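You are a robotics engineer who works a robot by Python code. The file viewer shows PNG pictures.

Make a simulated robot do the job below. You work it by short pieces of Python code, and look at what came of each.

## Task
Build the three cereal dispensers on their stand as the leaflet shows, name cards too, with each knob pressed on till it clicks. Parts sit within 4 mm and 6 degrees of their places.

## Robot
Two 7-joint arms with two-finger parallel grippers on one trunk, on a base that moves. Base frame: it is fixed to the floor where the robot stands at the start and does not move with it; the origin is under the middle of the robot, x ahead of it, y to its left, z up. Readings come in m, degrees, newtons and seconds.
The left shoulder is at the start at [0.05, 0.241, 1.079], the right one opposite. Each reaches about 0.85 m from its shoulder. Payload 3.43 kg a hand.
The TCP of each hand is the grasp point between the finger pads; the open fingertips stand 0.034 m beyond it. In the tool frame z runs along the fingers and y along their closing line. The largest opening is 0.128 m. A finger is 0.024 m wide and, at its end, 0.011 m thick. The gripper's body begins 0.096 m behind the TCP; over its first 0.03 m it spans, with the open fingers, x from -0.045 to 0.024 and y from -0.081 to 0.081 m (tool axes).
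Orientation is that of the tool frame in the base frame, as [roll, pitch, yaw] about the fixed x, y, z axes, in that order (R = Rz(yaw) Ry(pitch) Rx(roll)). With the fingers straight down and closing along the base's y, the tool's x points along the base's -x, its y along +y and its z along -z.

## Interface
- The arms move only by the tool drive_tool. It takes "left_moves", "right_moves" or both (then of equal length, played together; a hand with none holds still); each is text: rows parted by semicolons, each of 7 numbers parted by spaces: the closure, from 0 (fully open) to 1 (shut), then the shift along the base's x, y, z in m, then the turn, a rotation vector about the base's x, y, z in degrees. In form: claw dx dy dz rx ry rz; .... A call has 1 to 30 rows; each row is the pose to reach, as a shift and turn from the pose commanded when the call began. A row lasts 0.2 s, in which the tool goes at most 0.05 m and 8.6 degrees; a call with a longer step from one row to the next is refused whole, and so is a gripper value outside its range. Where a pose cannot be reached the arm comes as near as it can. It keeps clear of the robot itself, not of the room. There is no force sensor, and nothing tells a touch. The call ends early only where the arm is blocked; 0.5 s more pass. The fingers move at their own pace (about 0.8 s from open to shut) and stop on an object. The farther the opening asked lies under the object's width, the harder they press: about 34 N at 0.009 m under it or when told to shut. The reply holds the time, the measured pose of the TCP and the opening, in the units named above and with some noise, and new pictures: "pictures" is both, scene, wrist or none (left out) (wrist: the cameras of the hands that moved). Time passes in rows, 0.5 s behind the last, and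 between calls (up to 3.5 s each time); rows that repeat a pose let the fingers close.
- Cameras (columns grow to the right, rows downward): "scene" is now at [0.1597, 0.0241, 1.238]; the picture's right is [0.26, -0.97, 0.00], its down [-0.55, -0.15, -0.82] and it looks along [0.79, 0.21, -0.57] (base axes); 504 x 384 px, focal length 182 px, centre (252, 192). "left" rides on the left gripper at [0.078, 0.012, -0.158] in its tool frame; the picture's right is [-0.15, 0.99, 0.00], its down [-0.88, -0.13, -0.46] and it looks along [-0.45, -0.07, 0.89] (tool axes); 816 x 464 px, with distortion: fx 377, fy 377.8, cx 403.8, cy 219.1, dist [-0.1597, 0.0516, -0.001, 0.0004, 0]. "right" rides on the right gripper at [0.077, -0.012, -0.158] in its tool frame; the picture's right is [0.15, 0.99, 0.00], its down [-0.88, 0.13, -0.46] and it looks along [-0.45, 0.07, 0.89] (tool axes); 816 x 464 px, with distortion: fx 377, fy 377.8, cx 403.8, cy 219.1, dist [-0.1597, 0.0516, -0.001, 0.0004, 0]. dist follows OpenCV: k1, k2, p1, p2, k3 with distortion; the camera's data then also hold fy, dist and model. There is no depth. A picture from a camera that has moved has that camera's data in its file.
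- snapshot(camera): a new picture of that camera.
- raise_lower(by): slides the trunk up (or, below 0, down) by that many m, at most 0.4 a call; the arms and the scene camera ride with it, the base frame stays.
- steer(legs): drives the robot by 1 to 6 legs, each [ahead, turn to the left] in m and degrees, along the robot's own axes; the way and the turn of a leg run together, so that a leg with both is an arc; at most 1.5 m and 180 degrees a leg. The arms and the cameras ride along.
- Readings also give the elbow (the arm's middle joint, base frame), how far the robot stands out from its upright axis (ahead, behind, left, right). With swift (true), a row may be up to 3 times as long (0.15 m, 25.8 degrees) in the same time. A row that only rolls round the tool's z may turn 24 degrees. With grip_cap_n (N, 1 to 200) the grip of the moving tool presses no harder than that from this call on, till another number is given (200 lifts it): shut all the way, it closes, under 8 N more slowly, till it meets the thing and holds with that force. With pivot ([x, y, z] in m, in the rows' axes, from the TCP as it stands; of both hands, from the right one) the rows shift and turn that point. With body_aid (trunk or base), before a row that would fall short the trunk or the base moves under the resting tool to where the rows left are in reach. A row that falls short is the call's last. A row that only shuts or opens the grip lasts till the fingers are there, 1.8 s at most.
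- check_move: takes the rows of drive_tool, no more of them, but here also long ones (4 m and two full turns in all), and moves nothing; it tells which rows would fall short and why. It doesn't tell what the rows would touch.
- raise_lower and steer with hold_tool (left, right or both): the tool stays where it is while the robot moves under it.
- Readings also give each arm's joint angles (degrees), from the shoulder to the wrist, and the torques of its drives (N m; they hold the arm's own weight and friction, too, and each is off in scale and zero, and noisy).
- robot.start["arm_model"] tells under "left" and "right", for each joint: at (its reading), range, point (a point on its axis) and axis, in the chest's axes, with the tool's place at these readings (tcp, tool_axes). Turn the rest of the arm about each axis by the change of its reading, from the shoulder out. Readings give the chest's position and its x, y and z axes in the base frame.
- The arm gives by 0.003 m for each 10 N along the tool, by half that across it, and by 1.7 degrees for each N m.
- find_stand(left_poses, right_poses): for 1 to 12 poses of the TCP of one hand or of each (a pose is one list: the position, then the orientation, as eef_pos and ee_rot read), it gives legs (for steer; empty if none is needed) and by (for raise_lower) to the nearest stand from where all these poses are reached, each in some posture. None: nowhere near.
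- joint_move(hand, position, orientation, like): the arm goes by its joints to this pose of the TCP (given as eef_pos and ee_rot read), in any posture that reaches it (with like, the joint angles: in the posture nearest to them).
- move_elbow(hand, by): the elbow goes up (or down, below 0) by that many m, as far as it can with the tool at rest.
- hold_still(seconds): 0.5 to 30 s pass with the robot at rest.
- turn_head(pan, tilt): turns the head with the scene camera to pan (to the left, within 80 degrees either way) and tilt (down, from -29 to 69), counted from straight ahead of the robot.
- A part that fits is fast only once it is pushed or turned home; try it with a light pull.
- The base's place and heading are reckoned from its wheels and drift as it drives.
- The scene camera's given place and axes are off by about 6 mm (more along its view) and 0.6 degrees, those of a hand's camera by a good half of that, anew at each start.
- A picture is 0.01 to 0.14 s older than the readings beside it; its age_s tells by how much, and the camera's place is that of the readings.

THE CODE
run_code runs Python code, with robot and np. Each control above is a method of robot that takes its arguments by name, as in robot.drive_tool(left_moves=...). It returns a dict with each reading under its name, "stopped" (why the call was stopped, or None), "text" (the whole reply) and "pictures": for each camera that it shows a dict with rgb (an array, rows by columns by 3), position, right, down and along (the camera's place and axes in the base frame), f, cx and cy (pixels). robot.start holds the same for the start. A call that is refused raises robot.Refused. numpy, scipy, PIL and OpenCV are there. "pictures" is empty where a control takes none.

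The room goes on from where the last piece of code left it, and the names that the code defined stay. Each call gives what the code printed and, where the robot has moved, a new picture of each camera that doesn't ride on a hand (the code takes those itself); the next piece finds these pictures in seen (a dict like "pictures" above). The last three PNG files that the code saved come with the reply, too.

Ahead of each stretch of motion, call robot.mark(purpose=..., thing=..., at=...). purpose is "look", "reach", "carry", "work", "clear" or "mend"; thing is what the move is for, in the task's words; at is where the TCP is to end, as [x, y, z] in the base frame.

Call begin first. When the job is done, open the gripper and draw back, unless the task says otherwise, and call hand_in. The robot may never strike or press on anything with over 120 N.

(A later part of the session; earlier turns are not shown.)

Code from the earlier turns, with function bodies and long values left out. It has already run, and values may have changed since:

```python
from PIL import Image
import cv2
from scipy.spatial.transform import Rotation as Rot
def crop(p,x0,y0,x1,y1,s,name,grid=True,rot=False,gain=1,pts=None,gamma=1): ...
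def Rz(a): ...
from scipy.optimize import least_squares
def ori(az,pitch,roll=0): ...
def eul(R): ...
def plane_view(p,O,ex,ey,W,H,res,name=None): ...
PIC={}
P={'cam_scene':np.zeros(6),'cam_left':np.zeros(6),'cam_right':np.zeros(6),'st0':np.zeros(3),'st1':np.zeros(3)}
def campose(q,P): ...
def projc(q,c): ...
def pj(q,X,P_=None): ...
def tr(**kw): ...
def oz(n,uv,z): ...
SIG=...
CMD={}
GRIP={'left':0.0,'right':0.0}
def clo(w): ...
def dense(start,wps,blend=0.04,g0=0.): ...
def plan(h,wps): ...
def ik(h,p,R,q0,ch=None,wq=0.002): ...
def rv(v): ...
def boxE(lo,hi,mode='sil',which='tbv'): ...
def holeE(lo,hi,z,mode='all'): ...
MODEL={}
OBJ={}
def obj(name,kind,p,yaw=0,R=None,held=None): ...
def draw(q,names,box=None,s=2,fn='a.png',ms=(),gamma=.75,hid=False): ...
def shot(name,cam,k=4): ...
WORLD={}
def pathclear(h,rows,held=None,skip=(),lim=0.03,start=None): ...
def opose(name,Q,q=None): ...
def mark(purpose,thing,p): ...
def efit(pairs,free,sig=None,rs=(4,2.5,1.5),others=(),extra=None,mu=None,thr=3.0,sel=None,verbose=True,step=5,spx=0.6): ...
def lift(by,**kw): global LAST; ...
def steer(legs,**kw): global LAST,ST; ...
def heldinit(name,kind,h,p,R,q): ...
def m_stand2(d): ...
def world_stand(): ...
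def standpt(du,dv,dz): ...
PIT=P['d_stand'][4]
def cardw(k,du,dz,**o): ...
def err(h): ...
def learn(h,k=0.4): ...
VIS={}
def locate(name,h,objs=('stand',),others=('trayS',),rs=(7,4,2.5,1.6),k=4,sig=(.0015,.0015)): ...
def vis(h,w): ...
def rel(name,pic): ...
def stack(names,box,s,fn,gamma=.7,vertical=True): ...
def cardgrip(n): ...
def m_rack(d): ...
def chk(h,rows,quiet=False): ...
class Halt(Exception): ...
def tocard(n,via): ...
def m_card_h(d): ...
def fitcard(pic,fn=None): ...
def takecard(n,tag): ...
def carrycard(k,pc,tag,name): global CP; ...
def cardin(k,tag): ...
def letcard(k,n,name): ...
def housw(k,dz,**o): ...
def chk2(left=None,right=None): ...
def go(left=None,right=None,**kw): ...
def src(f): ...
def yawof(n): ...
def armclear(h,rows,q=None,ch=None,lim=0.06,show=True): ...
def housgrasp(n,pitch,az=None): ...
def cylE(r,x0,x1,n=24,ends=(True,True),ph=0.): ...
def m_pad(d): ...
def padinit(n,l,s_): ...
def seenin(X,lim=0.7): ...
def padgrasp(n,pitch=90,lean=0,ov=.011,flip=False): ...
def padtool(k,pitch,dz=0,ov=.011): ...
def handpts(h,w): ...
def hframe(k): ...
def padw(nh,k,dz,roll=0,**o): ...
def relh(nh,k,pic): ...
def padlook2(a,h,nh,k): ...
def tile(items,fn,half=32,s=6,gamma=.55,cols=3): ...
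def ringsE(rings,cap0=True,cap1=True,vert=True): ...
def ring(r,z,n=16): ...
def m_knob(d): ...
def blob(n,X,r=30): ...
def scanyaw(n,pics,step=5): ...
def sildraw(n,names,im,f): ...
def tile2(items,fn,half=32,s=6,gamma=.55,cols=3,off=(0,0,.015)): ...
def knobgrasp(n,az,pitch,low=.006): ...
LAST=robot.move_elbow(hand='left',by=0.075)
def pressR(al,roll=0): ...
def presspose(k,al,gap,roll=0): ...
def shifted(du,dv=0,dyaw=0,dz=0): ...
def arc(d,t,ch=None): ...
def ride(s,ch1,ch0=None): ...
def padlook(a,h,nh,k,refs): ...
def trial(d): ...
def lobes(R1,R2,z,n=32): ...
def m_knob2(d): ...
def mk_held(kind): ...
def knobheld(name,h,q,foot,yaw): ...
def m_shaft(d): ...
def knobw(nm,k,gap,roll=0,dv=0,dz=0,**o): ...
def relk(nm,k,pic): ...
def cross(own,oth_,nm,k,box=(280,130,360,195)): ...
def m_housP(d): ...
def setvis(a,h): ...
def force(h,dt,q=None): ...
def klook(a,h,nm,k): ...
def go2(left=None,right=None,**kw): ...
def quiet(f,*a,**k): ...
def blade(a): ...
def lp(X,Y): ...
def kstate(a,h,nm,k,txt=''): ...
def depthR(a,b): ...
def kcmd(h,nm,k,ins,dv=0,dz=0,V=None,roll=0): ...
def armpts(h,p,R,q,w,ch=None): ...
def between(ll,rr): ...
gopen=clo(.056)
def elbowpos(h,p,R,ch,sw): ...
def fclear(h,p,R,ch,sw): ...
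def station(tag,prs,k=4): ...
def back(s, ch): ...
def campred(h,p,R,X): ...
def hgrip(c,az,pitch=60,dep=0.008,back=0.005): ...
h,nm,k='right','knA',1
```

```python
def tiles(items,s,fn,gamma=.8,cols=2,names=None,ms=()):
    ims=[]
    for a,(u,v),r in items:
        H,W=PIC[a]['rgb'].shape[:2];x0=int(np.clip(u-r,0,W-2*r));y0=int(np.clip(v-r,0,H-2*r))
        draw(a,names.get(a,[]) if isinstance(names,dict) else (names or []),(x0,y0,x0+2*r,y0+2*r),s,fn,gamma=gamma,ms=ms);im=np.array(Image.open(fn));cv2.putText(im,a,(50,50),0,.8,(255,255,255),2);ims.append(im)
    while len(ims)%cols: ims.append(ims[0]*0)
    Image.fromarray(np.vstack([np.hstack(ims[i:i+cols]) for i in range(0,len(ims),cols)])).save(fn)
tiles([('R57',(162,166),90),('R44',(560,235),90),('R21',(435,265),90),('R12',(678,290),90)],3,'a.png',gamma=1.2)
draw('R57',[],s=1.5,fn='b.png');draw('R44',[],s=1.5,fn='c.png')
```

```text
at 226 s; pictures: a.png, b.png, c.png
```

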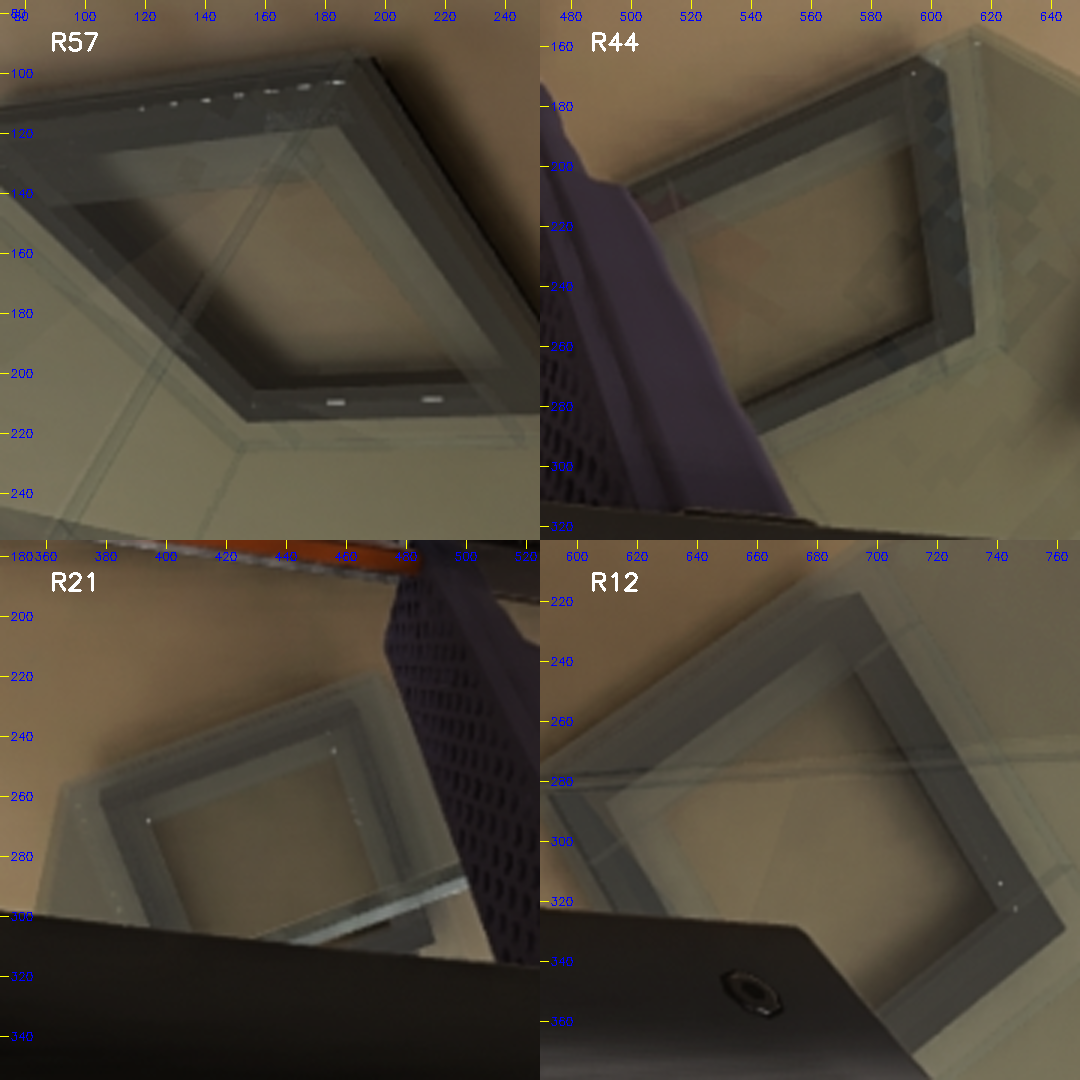

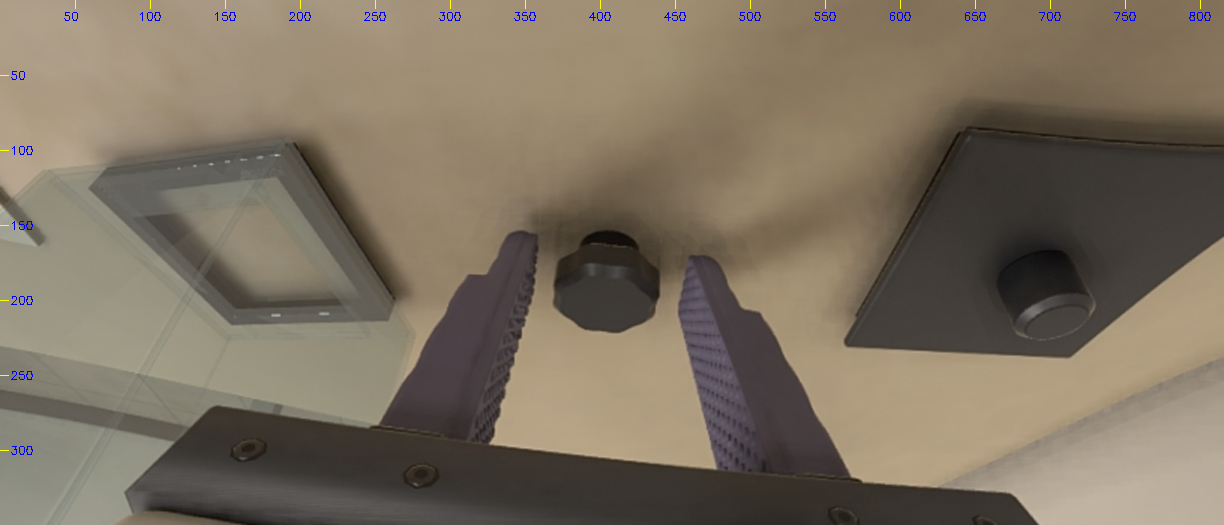

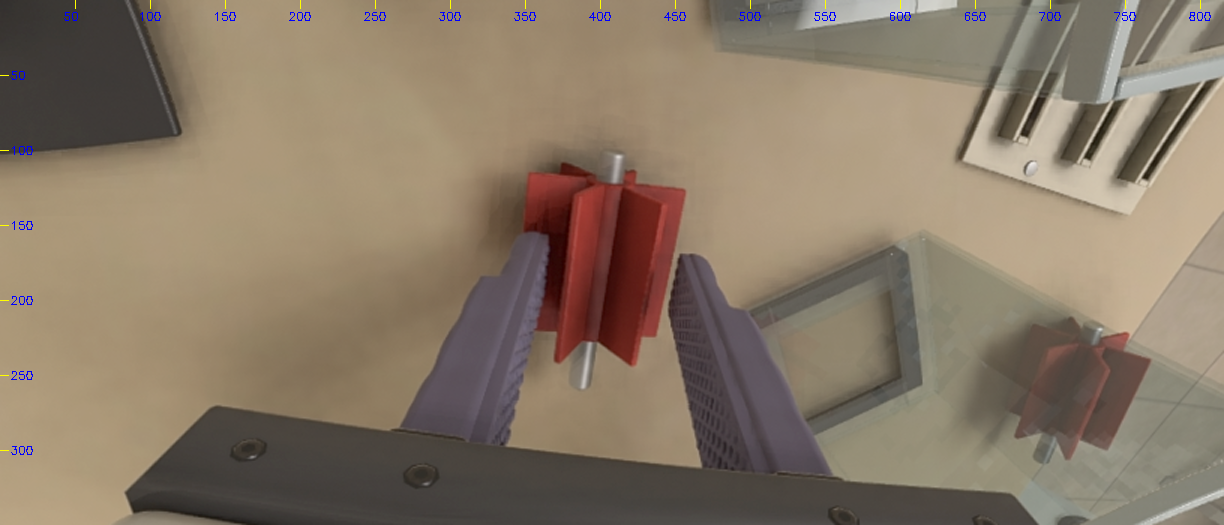

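```python
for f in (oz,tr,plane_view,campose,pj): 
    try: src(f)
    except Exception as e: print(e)
def inhop(n,X): x=P['x_'+n];return np.round(1000*(rv(x[3:]).T@(np.array(X)-[x[0],x[1],0.722])),1)
for a,n,pts in (('R57','hop3',[(154,216),(157,205),(184,118),(177,137),(188,103),(196,95),(60,124)]),('R44','hop2',[(614,256),(601,251),(592,181),(596,164),(605,169),(615,155)]),('R21','hop1',[(379,259),(394,268),(456,245),(452,238),(464,228),(365,257),(472,219)]),('R12','hop2',[(694,217),(762,329),(741,323),(689,236),(692,243),(610,287),(630,292)])):
    for p in pts: print(a,p,[inhop(n,oz(PIC[a],*p,z) if False else oz(a,p[0],p[1],z)) for z in(0.722,0.732,0.742)])
```

```text
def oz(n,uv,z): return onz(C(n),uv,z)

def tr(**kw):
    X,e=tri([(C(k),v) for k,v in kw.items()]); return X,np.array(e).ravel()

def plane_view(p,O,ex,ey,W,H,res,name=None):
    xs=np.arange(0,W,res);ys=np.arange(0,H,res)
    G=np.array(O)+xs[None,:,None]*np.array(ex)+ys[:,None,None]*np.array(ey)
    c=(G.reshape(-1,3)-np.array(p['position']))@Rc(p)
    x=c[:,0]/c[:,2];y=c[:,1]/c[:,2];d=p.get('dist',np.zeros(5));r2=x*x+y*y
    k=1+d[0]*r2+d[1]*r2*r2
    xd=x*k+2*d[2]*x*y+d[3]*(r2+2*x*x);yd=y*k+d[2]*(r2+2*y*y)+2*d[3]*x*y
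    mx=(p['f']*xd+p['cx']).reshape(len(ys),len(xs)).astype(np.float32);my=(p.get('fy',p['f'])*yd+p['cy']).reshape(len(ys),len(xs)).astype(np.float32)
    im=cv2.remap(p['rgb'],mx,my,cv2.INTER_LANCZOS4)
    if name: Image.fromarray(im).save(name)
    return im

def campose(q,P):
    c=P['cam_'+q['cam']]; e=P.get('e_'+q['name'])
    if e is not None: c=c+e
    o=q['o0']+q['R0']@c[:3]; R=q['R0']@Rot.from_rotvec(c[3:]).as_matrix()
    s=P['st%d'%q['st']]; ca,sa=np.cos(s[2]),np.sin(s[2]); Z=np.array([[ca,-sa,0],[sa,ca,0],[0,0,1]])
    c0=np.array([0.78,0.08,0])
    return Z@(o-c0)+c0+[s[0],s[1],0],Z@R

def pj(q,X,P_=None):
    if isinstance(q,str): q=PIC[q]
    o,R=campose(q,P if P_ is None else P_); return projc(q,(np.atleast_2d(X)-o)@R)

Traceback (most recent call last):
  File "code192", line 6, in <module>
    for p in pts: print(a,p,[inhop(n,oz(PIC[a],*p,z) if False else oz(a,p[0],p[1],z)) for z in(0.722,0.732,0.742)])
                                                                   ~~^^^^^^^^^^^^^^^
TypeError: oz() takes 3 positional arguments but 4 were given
at 226 s; pictures: none, as the robot has not moved
```

```python
def ray(a,uv):
    q=PIC[a];o,R=campose(q,P)
    s=least_squares(lambda x:projc(q,np.array([[x[0],x[1],1.]]))[0]-uv,[0,0]);return o,R@np.r_[s.x,1]
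def atz(a,uv,z): o,d=ray(a,np.array(uv,float));return o+d*(z-o[2])/d[2]
for a,n,pts in (('R57','hop3',[(154,216),(157,205),(184,118),(177,137),(188,103),(196,95),(60,124)]),('R44','hop2',[(614,256),(601,251),(592,181),(596,164),(605,169),(615,155)]),('R21','hop1',[(379,259),(394,268),(456,245),(452,238),(464,228),(365,257),(472,219)]),('R12','hop2',[(694,217),(762,329),(741,323),(689,236),(692,243),(610,287),(630,292)])):
    for p in pts: print(a,p,[inhop(n,atz(a,p,z)) for z in(0.722,0.732,0.742)])
```

```text
R57 (154, 216) [array([-57. , -59.7,  -0. ]), array([-41.1, -46.3,  10. ]), array([-25.3, -33. ,  20. ])]
R57 (157, 205) [array([-43.6, -46.2,  -0. ]), array([-28.7, -33.8,  10. ]), array([-13.8, -21.4,  20. ])]
R57 (184, 118) [array([30.6, 27.6,  0. ]), array([40.4, 35. , 10. ]), array([50.3, 42.3, 20. ])]
R57 (177, 137) [array([17.5, 15.1,  0. ]), array([28.2, 23.3, 10. ]), array([38.9, 31.5, 20. ])]
R57 (188, 103) [array([39. , 36.6,  0. ]), array([48.3, 43.4, 10. ]), array([57.5, 50.1, 20. ])]
R57 (196, 95) [array([46.5, 40.7,  0. ]), array([55.2, 47.2, 10. ]), array([63.9, 53.6, 20. ])]
R57 (60, 124) [array([-54.9,  33.4,   0. ]), array([-39.2,  40.4,  10. ]), array([-23.5,  47.3,  20. ])]
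R44 (614, 256) [array([-48.9,  55.8,  -0. ]), array([-42.9,  44.8,  10. ]), array([-36.9,  33.8,  20. ])]
R44 (601, 251) [array([-37. ,  42.9,  -0. ]), array([-31.5,  32.5,  10. ]), array([-26.,  22.,  20.])]
R44 (592, 181) [array([-37.6, -29.6,   0. ]), array([-32.1, -36.9,  10. ]), array([-26.6, -44.3,  20. ])]
R44 (596, 164) [array([-43. , -42.3,   0. ]), array([-37.2, -49.1,  10. ]), array([-31.5, -55.9,  20. ])]
R44 (605, 169) [array([-49.8, -34.7,   0. ]), array([-43.8, -41.8,  10. ]), array([-37.8, -48.9,  20. ])]
R44 (615, 155) [array([-59.7, -42.5,   0. ]), array([-53.3, -49.3,  10. ]), array([-46.8, -56.1,  20. ])]
R21 (379, 259) [array([42.1, 42.5, -0. ]), array([45. , 41.1, 10. ]), array([47.8, 39.8, 20. ])]
R21 (394, 268) [array([28.3, 32.1,  0. ]), array([31.5, 31. , 10. ]), array([34.7, 30. , 20. ])]
R21 (456, 245) [array([ 28.5, -32.7,  -0. ]), array([ 31.7, -31.9,  10. ]), array([ 34.9, -31.1,  20. ])]
R21 (452, 238) [array([ 36.6, -31.3,  -0. ]), array([ 39.6, -30.5,  10. ]), array([ 42.5, -29.8,  20. ])]
R21 (464, 228) [array([ 41.8, -45.4,  -0. ]), array([ 44.6, -44.3,  10. ]), array([ 47.5, -43.1,  20. ])]
R21 (365, 257) [array([48.9, 54.5,  0. ]), array([51.5, 52.8, 10. ]), array([54.1, 51.1, 20. ])]
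R21 (472, 219) [array([ 47.5, -55.6,  -0. ]), array([ 50.1, -54.2,  10. ]), array([ 52.8, -52.7,  20. ])]
R12 (694, 217) [array([ 39.4, -54.4,   0. ]), array([ 42.4, -45. ,  10. ]), array([ 45.4, -35.6,  20. ])]
R12 (762, 329) [array([-50.9, -53.8,   0. ]), array([-43.9, -44.5,  10. ]), array([-36.9, -35.1,  20. ])]
R12 (741, 323) [array([-38.9, -42.1,   0. ]), array([-32.4, -33.2,  10. ]), array([-25.9, -24.4,  20. ])]
R12 (689, 236) [array([ 30.9, -42.2,   0. ]), array([ 34.3, -33.3,  10. ]), array([ 37.6, -24.5,  20. ])]
R12 (692, 243) [array([ 25.7, -41.3,   0. ]), array([ 29.3, -32.5,  10. ]), array([ 33. , -23.7,  20. ])]
R12 (610, 287) [array([34.7, 31.2, -0. ]), array([38. , 36.8, 10. ]), array([41.2, 42.4, 20. ])]
R12 (630, 292) [array([24.4, 20.4, -0. ]), array([28.1, 26.5, 10. ]), array([31.8, 32.6, 20. ])]
at 226 s; pictures: none, as the robot has not moved
```

```python
crop(PIC['R57'],50,80,280,235,5,'a.png',gamma=.8,gain=1.5)
crop(PIC['Rk3'],0,105,170,240,7,'b.png',gamma=1)
crop(PIC['Lk3'],310,80,500,160,7,'c.png',gamma=1.2)
```

```text
at 226 s; pictures: a.png, b.png, c.png
```

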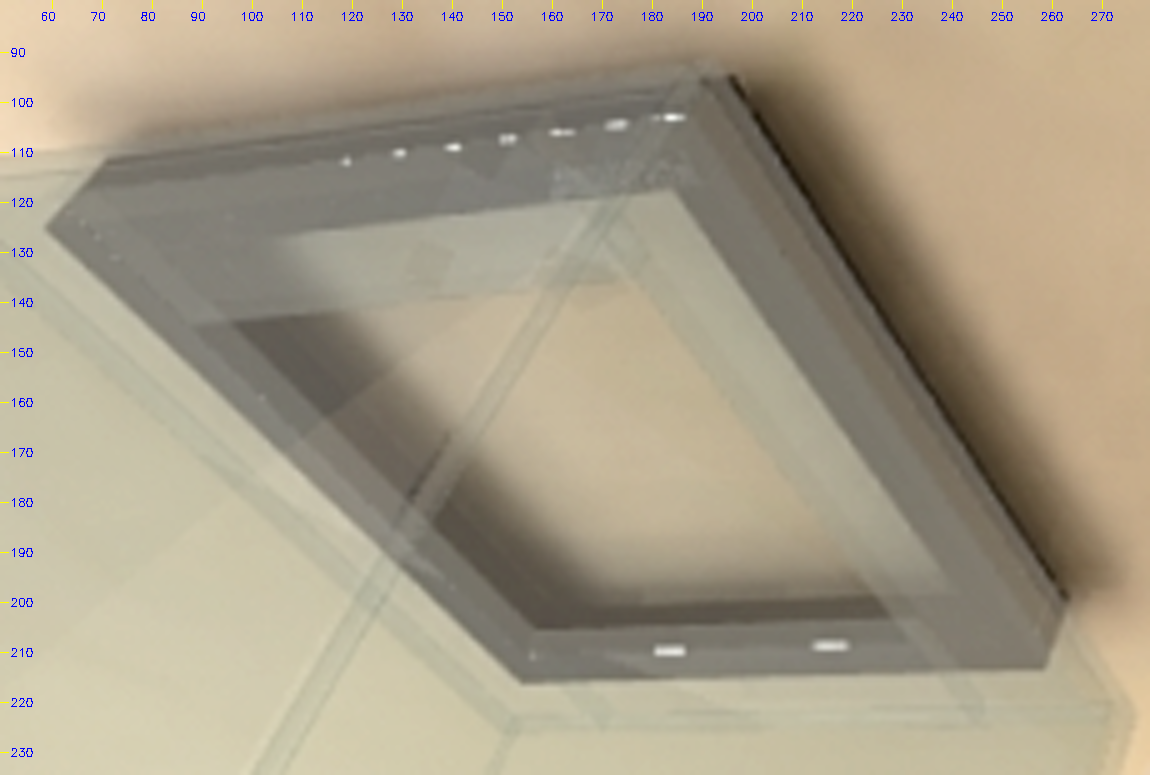

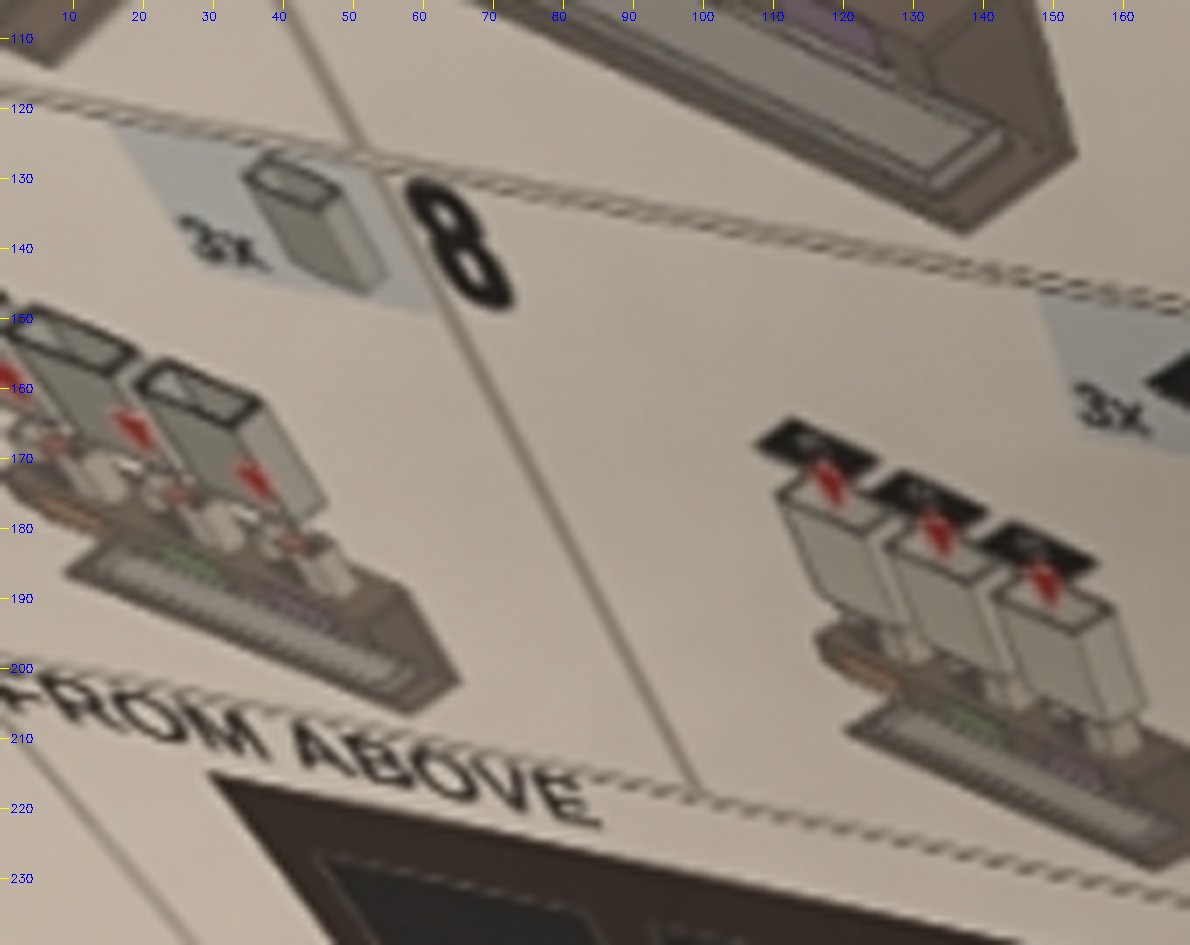

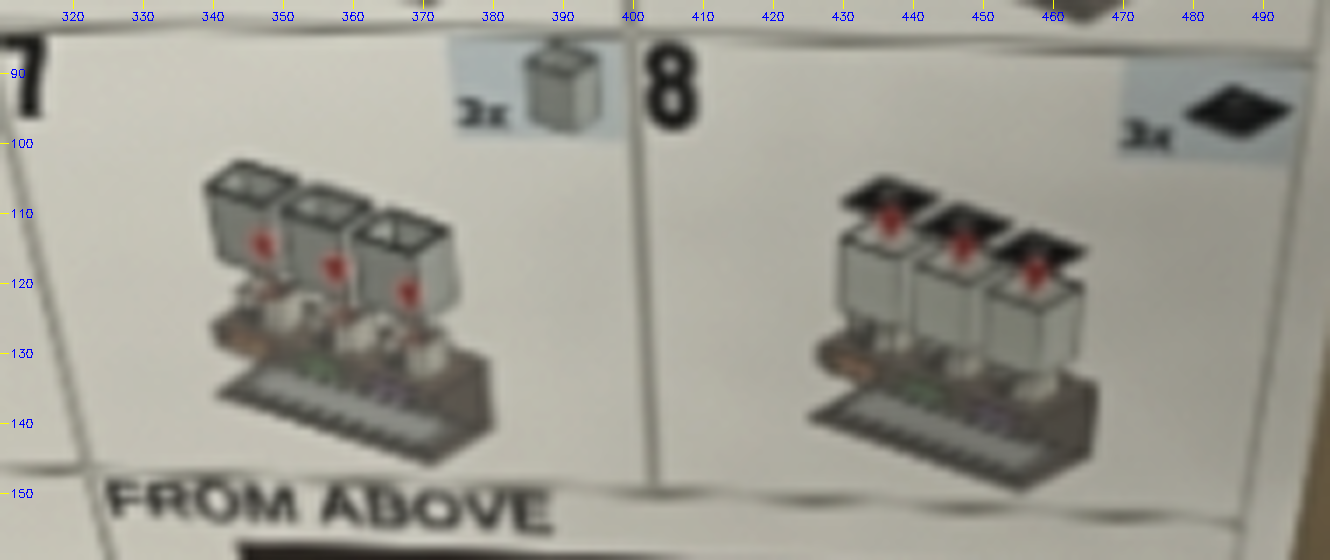

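```python
obs=[('ot',(-1,-1),(154,216)),('ot',(1,-1),(259,213)),('ot',(-1,1),(59,125)),('ob',(1,-1),(263,199)),('ob',(1,1),(196,94.5)),('ob',(-1,1),(71,111)),('it',(1,1),(184,117.5)),('hb',(-1,-1),(156.5,205)),('ht',(1,1),(179,136)),('wb',(1,-1),(276.5,222)),('wb',(1,1),(189,91.5))]
def f(x):
    cx,cy,yw,a,b,c,e,t=x;R=Rz(yw);r=[]
    for kd,(sx,sy),uv in obs:
        hw,z={'ot':(a,c),'ob':(a,0),'it':(b,c),'hb':(e,c),'ht':(e,c+t),'wb':(.0529,c)}[kd]
        r.append(pj('R57',R@[sx*hw,sy*hw,z]+[cx,cy,.722])[0]-uv)
    return np.ravel(r)
s=least_squares(f,[0.7995,-0.4549,23.5,.044,.039,.011,.032,.004],x_scale=[.001,.001,1,.001,.001,.001,.001,.001]);print(s.x,np.round(s.fun,1))
P['x_hop3b']=None;del P['x_hop3b']
cx,cy,yw,a,b,c,e,t=s.x
print([Rz(yw).T@(atz('R57',uv,.722)-[cx,cy,.722]) for uv in((180,200.3),(220,198.7))])
print('e_R57' in P, P.get('e_R57'))
```

```text
[ 0.8035 -0.4552 23.5624  0.0425  0.0387  0.0119  0.0288  0.0009] [-0.3  0.6 -1.1  0.9 -1.2  1.  -0.   0.4 -0.7  0.6 -0.4  0.9 -0.8 -0.2  0.6 -0.7 -1.7 -1.   2.1  0.7  3.1 -1.1]
[array([-0.0231, -0.04  ,  0.    ]), array([ 0.0105, -0.04  ,  0.    ])]
True [ 0.0028  0.0006  0.005  -0.0015  0.0001 -0.002 ]
at 226 s; pictures: none, as the robot has not moved
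```

```python
def holeB(lo,hi,z,mode='sil'):
    return [(A,Bq,n1,-n2,mode) for A,Bq,n1,n2,m in holeE(lo,hi,z)]
def m_hopF(d):
    w,H,t,a,b,c,e=d
    E=boxE((-w,-w,-H),(w,w,0),'all','t')+holeE((-w+t,-w+t),(w-t,w-t),0)
    E+=boxE((-a,-a,-H),(a,a,-H+c),'sil')
    return E,[]
MODEL['hopF']=m_hopF;P['d_hopF']=np.array([.0529,.170,.0031,.0435,.039,.012,.032]);SIG['d_hopF']=np.array([.001,.002,.0005,.002,.002,.003,.002])
for n in('hop1','hop2','hop3'): OBJ[n]['kind']='hopF'
prs=[('R21','hop1'),('R20','hop1'),('L15','hop1'),('R22','hop1'),('R29','hop1'),('L32','hop1'),('R12','hop2'),('R44','hop2'),('R43','hop2'),('R29','hop2'),('R42','hop2'),('R51','hop2'),('R57','hop3'),('R56','hop3'),('R9','hop3'),('R19','hop3')]
print([(a,'e_'+a in P) for a,b in prs])
tiles([('R21',(435,235),110),('L15',(469,245),110),('R43',(580,206),110),('R29',(660,185),110),('R9',(600,221),110),('R19',(462,141),110)],2.2,'a.png',gamma=.9,cols=3,names={'R21':['hop1'],'L15':['hop1'],'R43':['hop2'],'R29':['hop2'],'R9':['hop3'],'R19':['hop3']})
```

```text
[('R21', True), ('R20', True), ('L15', True), ('R22', True), ('R29', True), ('L32', True), ('R12', True), ('R44', False), ('R43', False), ('R29', True), ('R42', True), ('R51', False), ('R57', True), ('R56', False), ('R9', True), ('R19', False)]
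at 226 s; pictures: a.png
```

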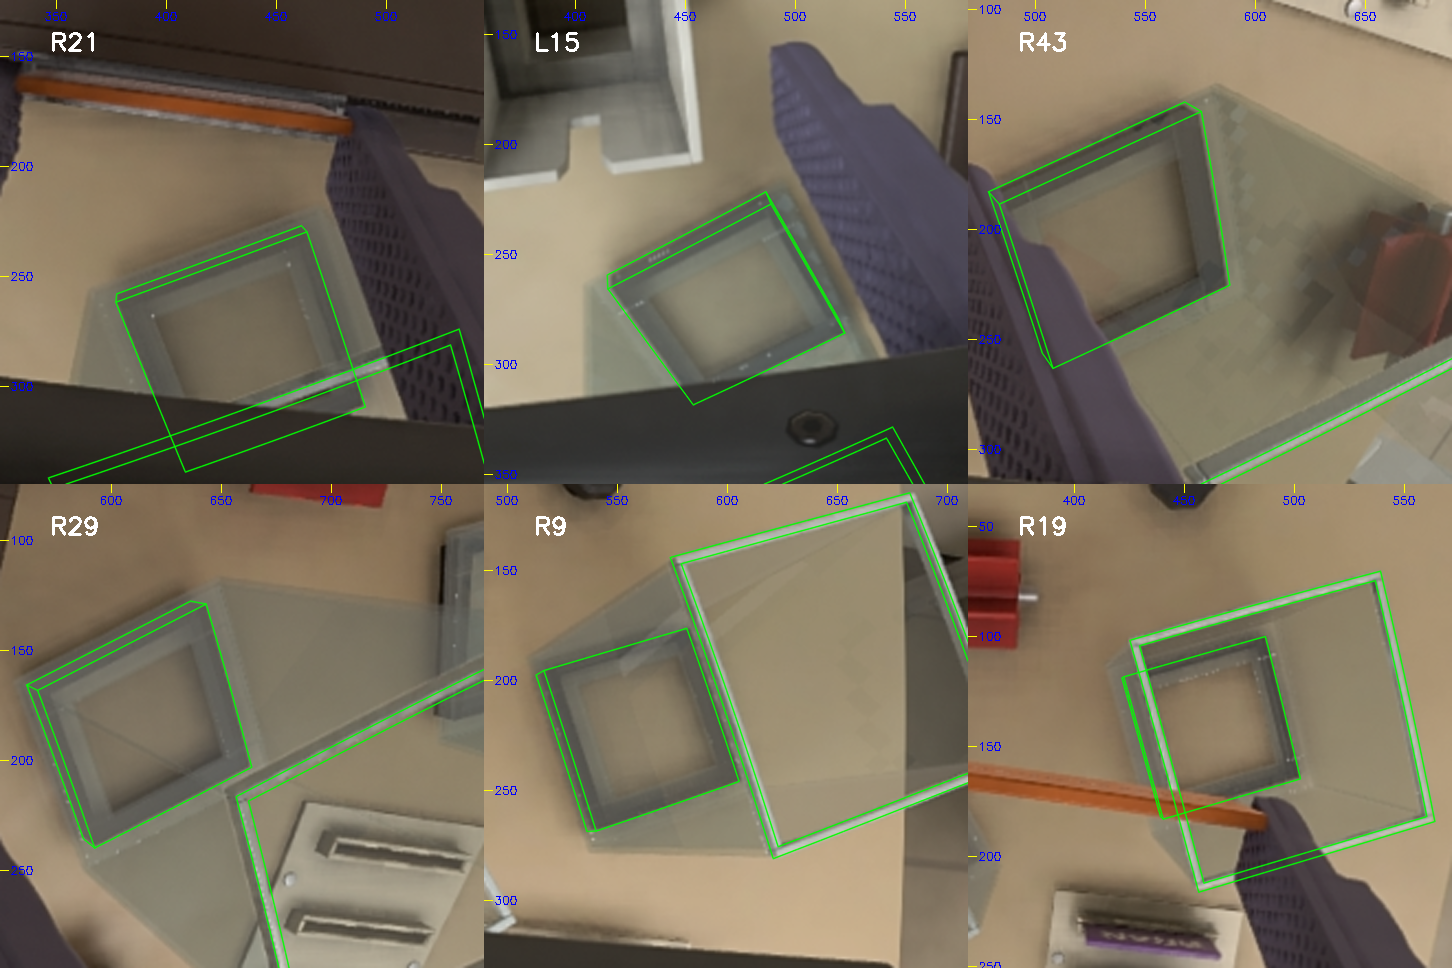

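```python
def qtrace(h,rows,q=None,ch=None,ev=4):
    q=np.array(LAST[h+'_joint angles']) if q is None else q
    for i,(p,R,g_) in enumerate(rows):
        q,e=ik(h,p,R,q,ch)
        if i%ev==0 or i==len(rows)-1: print('  ',i,np.round(p,3),np.round(q),round(e,1))
    return q
def hoppos(n): x=P['x_'+n];return x[:3].copy(),eul(rv(x[3:]))[2]
GO=clo(0.127)
print(WORLD['hop1'],WORLD['H1'],WORLD['K0'])
WORLD['K1']=(WORLD['K0'][0]+[0,PIT,0],)+WORLD['K0'][1:]
pc,Rc_,_=kcmd(h,nm,k,0.0123,-0.0002,0)
for n,az in(('hop2',36.0),('hop2',-54.0),('hop3',23.5),('hop3',-66.5)):
    g=hgrip(hoppos(n)[0],az);pl=hgrip((0.814,-0.038 if n=='hop2' else 0.096,1.1155),0)
    seq=[(pc-0.05*Rc_[:,2],Rc_),((0.66,0.05,1.03),ori(az*.4,52)),(g[0]+[0,0.02,.10],g[1]),g,(g[0]+[0,0,.15],g[1]),(pl[0]+[-.1,-.05,.03],pl[1]),(pl[0]+[0,0,.03],pl[1]),pl]
    print(n,az);qtrace('right',plan('right',seq),ev=6)
```

```text
(array([0.6168, 0.1805, 0.892 ]), array([[ 0.8797, -0.4756,  0.    ],
       [ 0.4756,  0.8797,  0.    ],
       [ 0.    ,  0.    ,  1.    ]]), (((-0.0535, -0.0535, -0.17), (0.0535, 0.0535, 0)),)) (array([0.8145, 0.2311, 0.9579]), array([[ 1.   , -0.001,  0.   ],
       [ 0.001,  1.   ,  0.   ],
       [ 0.   ,  0.   ,  1.   ]]), (((-0.038, -0.038, -0.076), (0.038, -0.034, 0)), ((-0.038, 0.034, -0.076), (0.038, 0.038, 0)), ((-0.038, -0.038, -0.076), (-0.034, -0.0056, 0)), ((-0.038, 0.0056, -0.076), (-0.034, 0.038, 0)), ((0.034, -0.038, -0.076), (0.038, -0.0056, 0)), ((0.034, 0.0056, -0.076), (0.038, 0.038, 0)), ((-0.038, -0.038, -0.076), (-0.034, 0.038, -0.042)), ((0.034, -0.038, -0.076), (0.038, 0.038, -0.042)))) (array([0.7542, 0.0959, 0.9214]), array([[1., 0., 0.],
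       [0., 1., 0.],
       [0., 0., 1.]]), (((-0.013, -0.02, -0.02), (0.013, 0.02, 0.02)),))
hop2 36.0
   0 [0.7   0.229 0.968] [ 101.    2. -107.   94.   57.  -85.  -70.] 0.0
   6 [0.668 0.005 1.023] [ 114.   56. -107.  134.   66.  -73. -102.] 0.0
   12 [ 0.706 -0.23   0.98 ] [  26.  100.  -30.  118.   90.  -53. -172.] 17.8
   18 [ 0.71  -0.262  1.011] [  42.   99.  -38.  116.   90.  -62. -172.] 31.1
   24 [ 0.731 -0.082  1.134] [  98.   56.  -66.  111.   77. -104. -119.] 0.0
   27 [ 0.809 -0.038  1.108] [  95.   44.  -71.   94.   69.  -97. -123.] 0.0
hop2 -54.0
   0 [0.7   0.229 0.968] [ 101.    2. -107.   94.   57.  -86.  -69.] 0.0
   6 [0.668 0.006 1.022] [ 110.   34. -103.  121.   73. -101.  -56.] 0.0
   12 [ 0.708 -0.226  0.978] [ 110.   68. -110.  116.   67.  -96.  -69.] 0.0
   18 [ 0.711 -0.256  1.012] [ 114.   73. -108.  114.   69.  -99.  -77.] 0.0
   24 [ 0.709 -0.125  1.115] [ 122.   64.  -98.  117.   83.  -95. -105.] 0.0
   29 [ 0.809 -0.038  1.108] [ 115.   46.  -98.   94.   82.  -83. -119.] 0.0
hop3 23.5
   0 [0.7   0.228 0.969] [ 101.    2. -107.   94.   57.  -86.  -70.] 0.0
   6 [0.674 0.002 1.025] [ 114.   54. -106.  133.   65.  -78.  -95.] 0.0
   12 [ 0.74  -0.238  1.003] [ 115.   91. -109.  113.   81.  -64. -161.] 0.0
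   18 [ 0.795 -0.445  0.943] [  -9.  107.  -18.   90.   90.  -30. -172.] 63.2
   24 [ 0.788 -0.417  1.04 ] [  11.  103.  -12.   92.   90.  -56. -172.] 57.8
   30 [ 0.747 -0.178  1.091] [ -30.  109.   44.  110.   92.  -71. -143.] 0.0
   36 [0.731 0.05  1.136] [ -49.  147.   70.  101.   94.  -80. -103.] 0.0
   39 [0.809 0.096 1.108] [ -66.  147.   81.   91.   81.  -76. -109.] 29.9
hop3 -66.5
   0 [0.7   0.229 0.969] [ 101.    2. -107.   94.   58.  -86.  -69.] 0.0
   6 [0.674 0.004 1.025] [ 110.   33. -103.  119.   74. -103.  -54.] 0.0
   12 [ 0.741 -0.233  1.003] [ 111.   66. -110.  111.   66.  -95.  -75.] 0.0
   18 [ 0.797 -0.438  0.943] [ 104.   71. -113.   74.   67.  -78.  -93.] 0.0
   24 [ 0.791 -0.412  1.04 ] [ 115.   72. -109.   80.   67.  -91. -101.] 0.0
   30 [ 0.748 -0.175  1.091] [ 120.   62. -103.  108.   77.  -97.  -96.] 0.0
   36 [0.732 0.051 1.136] [ 119.   35.  -95.  101.   86.  -91. -102.] 0.0
   39 [0.809 0.096 1.108] [ 112.   24.  -98.   80.   82.  -84. -111.] 0.0
at 226 s; pictures: none, as the robot has not moved
```

```python
print(gopen,clo(0.056))
c1,y1=hoppos('hop1');c2,y2=hoppos('hop2')
gL=hgrip(c1,y1);gR=hgrip(c2,y2-90)
UP=np.array([0,0,1.])
rel_=[(pc,Rc_,GRIP['right']),(pc,Rc_,gopen)]
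rr=dense((pc,Rc_),[(pc-0.045*Rc_[:,2],Rc_,dict(v=0.025,g=gopen)),((0.675,0.08,1.0),ori(-18,52),dict(g=.3)),(gR[0]+[-0.004,0.06,0.095],gR[1],dict(g=GO)),(gR[0]+0.052*UP,gR[1],dict(v=.025))],g0=gopen)
ll=plan('left',[((0.60,0.27,1.01),ori(22,57),dict(g=GO)),(gL[0]+0.052*UP,gL[1],dict(v=.03))])
ll=[(*CMD['left'],GRIP['left'])]*(len(rr)-len(ll))+ll
print(len(rr),len(ll))
pathclear('right',rr,lim=.04,start=(pc,Rc_));armclear('right',rr);pathclear('left',ll,lim=.04);armclear('left',ll);between(ll,rr);print(chk2(ll,rr))
print(chk2(ll+[(gL[0],gL[1],GO)],rr+[(gR[0],gR[1],GO)]))
```

```text
0.5625 0.5625
16 16
clear: fing-K1 7mm@1, fing-K-1 11mm@10, fing-hop2 13mm@15, fing-H-1 14mm@10, fing-H1 23mm@0, fing-K0 31mm@7, fing-cardO 32mm@0, fing-stand 33mm@0
arm right ikerr 0.0 end q [ 106.   72. -114.  114.   62.  -90.  -70.] elbow [ 0.449 -0.391  1.192] | 
clear: fing-hop1 13mm@15
arm left ikerr 0.0 end q [  95.    5. -100.  105.   65.  -93.  -64.] elbow [0.47  0.415 1.193] | 
between hands mm [74, 79, 100, 128, 156, 187, 221, 215, 206, 199, 194, 197, 201, 204, 202, 199]
True
True
at 226 s; pictures: scene
```

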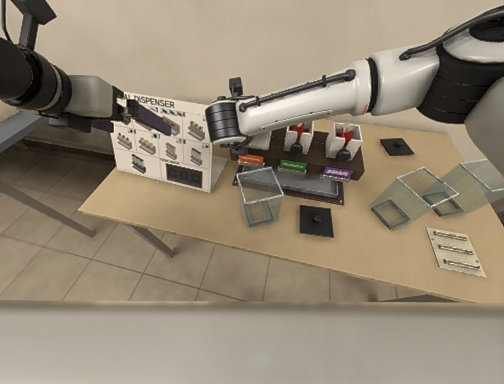

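```python
rr=dense((pc,Rc_),[(pc-0.05*Rc_[:,2],Rc_,dict(v=0.025,g=gopen)),((0.655,0.08,1.015),ori(-18,52),dict(g=.3)),(gR[0]+[-0.02,0.07,0.125],gR[1],dict(g=GO)),(gR[0]+0.052*UP,gR[1],dict(v=.03))],g0=gopen)
ll=plan('left',[((0.60,0.27,1.01),ori(22,57),dict(g=GO)),(gL[0]+0.052*UP,gL[1],dict(v=.03))])
ll=[(*CMD['left'],GRIP['left'])]*(len(rr)-len(ll))+ll
pathclear('right',rr,lim=.04,start=(pc,Rc_));between(ll,rr)
mark('clear','knob',pc)
go2(right=rel_)
print(LAST['right_grip_width'])
shot('Rk9','right');draw('Rk9',[],(330,60,490,220),5,'c.png',gamma=.6)
if LAST['right_grip_width']>0.052:
    mark('reach','hoppers',gR[0])
    go(left=ll,right=rr)
    shot('Rh1','right');shot('Lh1','left')
    draw('Rh1',['hop2','hop3','stand'],s=1.5,fn='b.png');draw('Lh1',['hop1','stand','H1'],s=1.5,fn='a.png')
```

```text
clear: fing-K1 7mm@0, fing-hop2 13mm@15, fing-H1 24mm@0, fing-cardO 33mm@0, fing-stand 33mm@0, fing-K-1 37mm@10
between hands mm [74, 76, 95, 122, 150, 181, 215, 211, 205, 199, 198, 202, 206, 206, 203, 199]
right at [0.7293 0.2318 0.9377] err mm [ 0.3  0.3 -1.4] deg [-0.01 -0.27  0.2 ] w 0.0563 
   q [97.9, 1.8, -110.2, 88.1, 54.1, -80.5, -71.9] tq [11.91, 0.27, 5.03, -0.91, -0.8, -0.2, 0.21] elbow [ 0.5775 -0.0596  1.2046] chest z 1.1689 stopped: None
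0.0563
left at [0.6126 0.1763 0.937 ] err mm [ 0.2 -1.8  0.9] deg [-0.02  0.14 -0.04] w 0.1264 
   q [94.5, 4.9, -99.1, 104.6, 65.2, -93.4, -64.0] tq [13.41, 0.47, 5.47, 1.17, -0.71, -0.31, -0.23] elbow [0.4718 0.4102 1.1919] chest z 1.1693 stopped: None
right at [ 0.7097 -0.2608  0.938 ] err mm [-0.9  0.5  2. ] deg [ 0.07 -0.03  0.1 ] w 0.1269 
   q [105.0, 72.8, -112.5, 113.9, 62.2, -90.3, -70.6] tq [7.5, -1.66, 5.32, 0.1, -0.6, -0.09, 0.24] elbow [ 0.4497 -0.3939  1.1899] chest z 1.1693 stopped: None
at 230 s; pictures: scene, c.png, b.png, a.png
```

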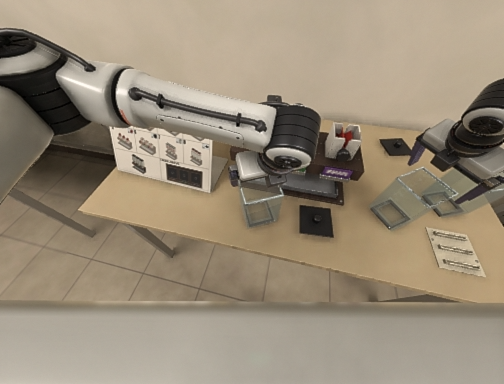

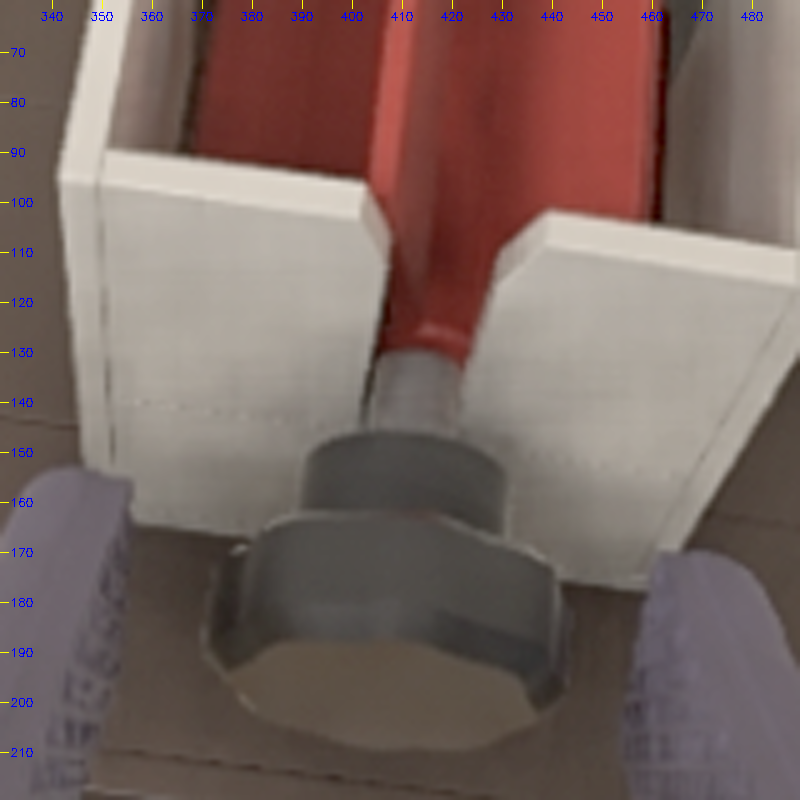

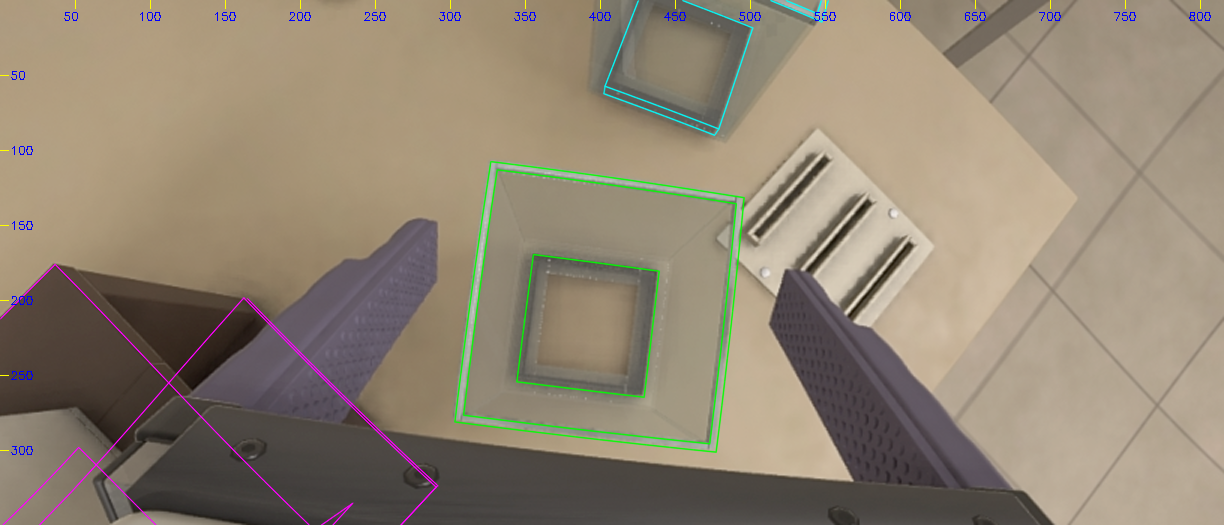

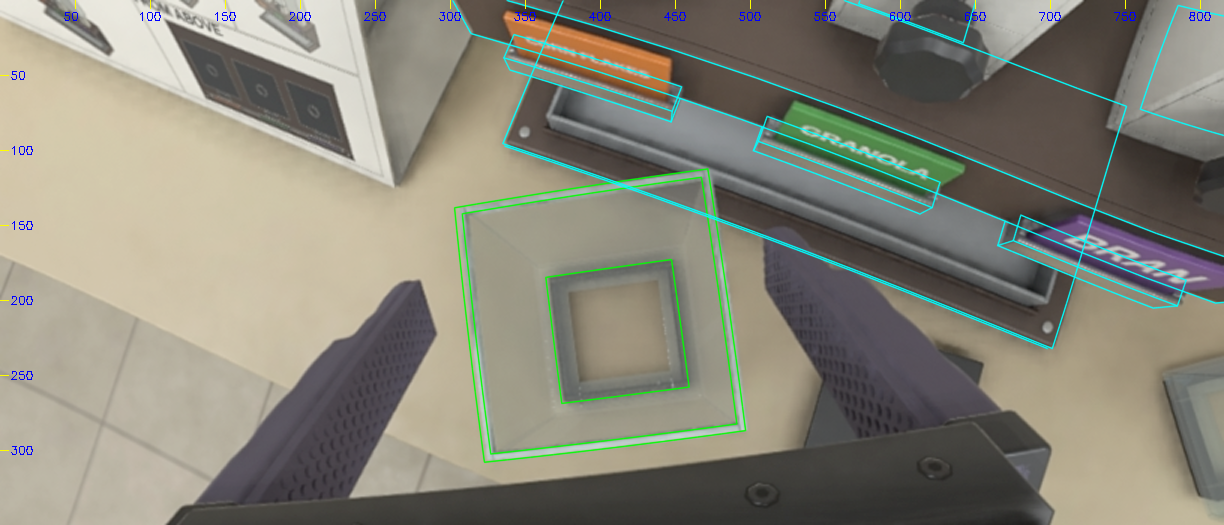

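```python
obj('K1','knA',opose('knA',P,PIC['Rk8'])[0]+[0.0025,0,0],R=opose('knA',P,PIC['Rk8'])[1])
oth=('trayS','H0','H1','H-1','K0','K-1','K1')
for a in('Lh1','Rh1'): P['e_'+a]=np.zeros(6)
se=np.r_[[.0015]*3,[.0015]*3];sh=np.r_[.002,.002,.0005,.0005,.0005,.02]
ms=efit([('Lh1','stand'),('Lh1','hop1'),('Rh1','hop2'),('Rh1','hop3'),('Rh1','stand'),('R21','hop1'),('L15','hop1'),('R29','hop2'),('R9','hop3'),('R12','hop2')],['e_Lh1','e_Rh1','x_hop1','x_hop2','x_hop3','d_hopF'],{'e_Lh1':se,'e_Rh1':se,'x_hop1':sh,'x_hop2':sh,'x_hop3':sh},rs=(3,2,1.5),others=oth,step=4)
for a,hh in(('Lh1','left'),('Rh1','right')): setvis(a,hh);print(hh,np.round(1000*VIS[hh][0],1),Rot.from_matrix(VIS[hh][1]).as_rotvec(degrees=True))
draw('Lh1',['hop1'],(295,105,505,315),4,'a.png',ms=ms,gamma=1.3);draw('Rh1',['hop2'],(295,100,505,310),4,'b.png',ms=ms,gamma=1.3)
crop(PIC['Lh1'],350,160,475,285,7,'c.png',gamma=1.3)
```

```text
Lh1/stand n363 0.19 | Lh1/hop1 n402 0.14 | Rh1/hop2 n398 0.20 | Rh1/hop3 n66 0.29 | Rh1/stand n21 0.07 | R21/hop1 n44 0.07 | L15/hop1 n41 0.32 | R29/hop2 n228 0.16 | R9/hop3 n296 0.13 | R12/hop2 n50 0.12
x_hop1 [0.617  0.1806 0.8917] rpy [-0.01 -0.01 28.28] sd [0.1 0.1 0.2 0.5 0.4 1. ]
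x_hop2 [ 0.7138 -0.2658  0.891 ] rpy [-0.02 -0.   35.83] sd [0.1 0.2 0.2 0.4 0.4 0.9]
x_hop3 [ 0.7998 -0.4571  0.8919] rpy [ 0.   -0.05 23.43] sd [0.1 0.2 0.2 0.4 0.4 1.2]
d_hopF [0.0529 0.1696 0.0027 0.0433 0.039  0.0117 0.032 ] sd [0.  0.4 0.  0.1 2.  0.4 2. ]
left [-0.2  1.   0.8] [0.0758 0.1186 0.0415]
right [-0.4 -0.1  0. ] [-0.1855  0.0867 -0.1451]
at 230 s; pictures: a.png, b.png, c.png
```

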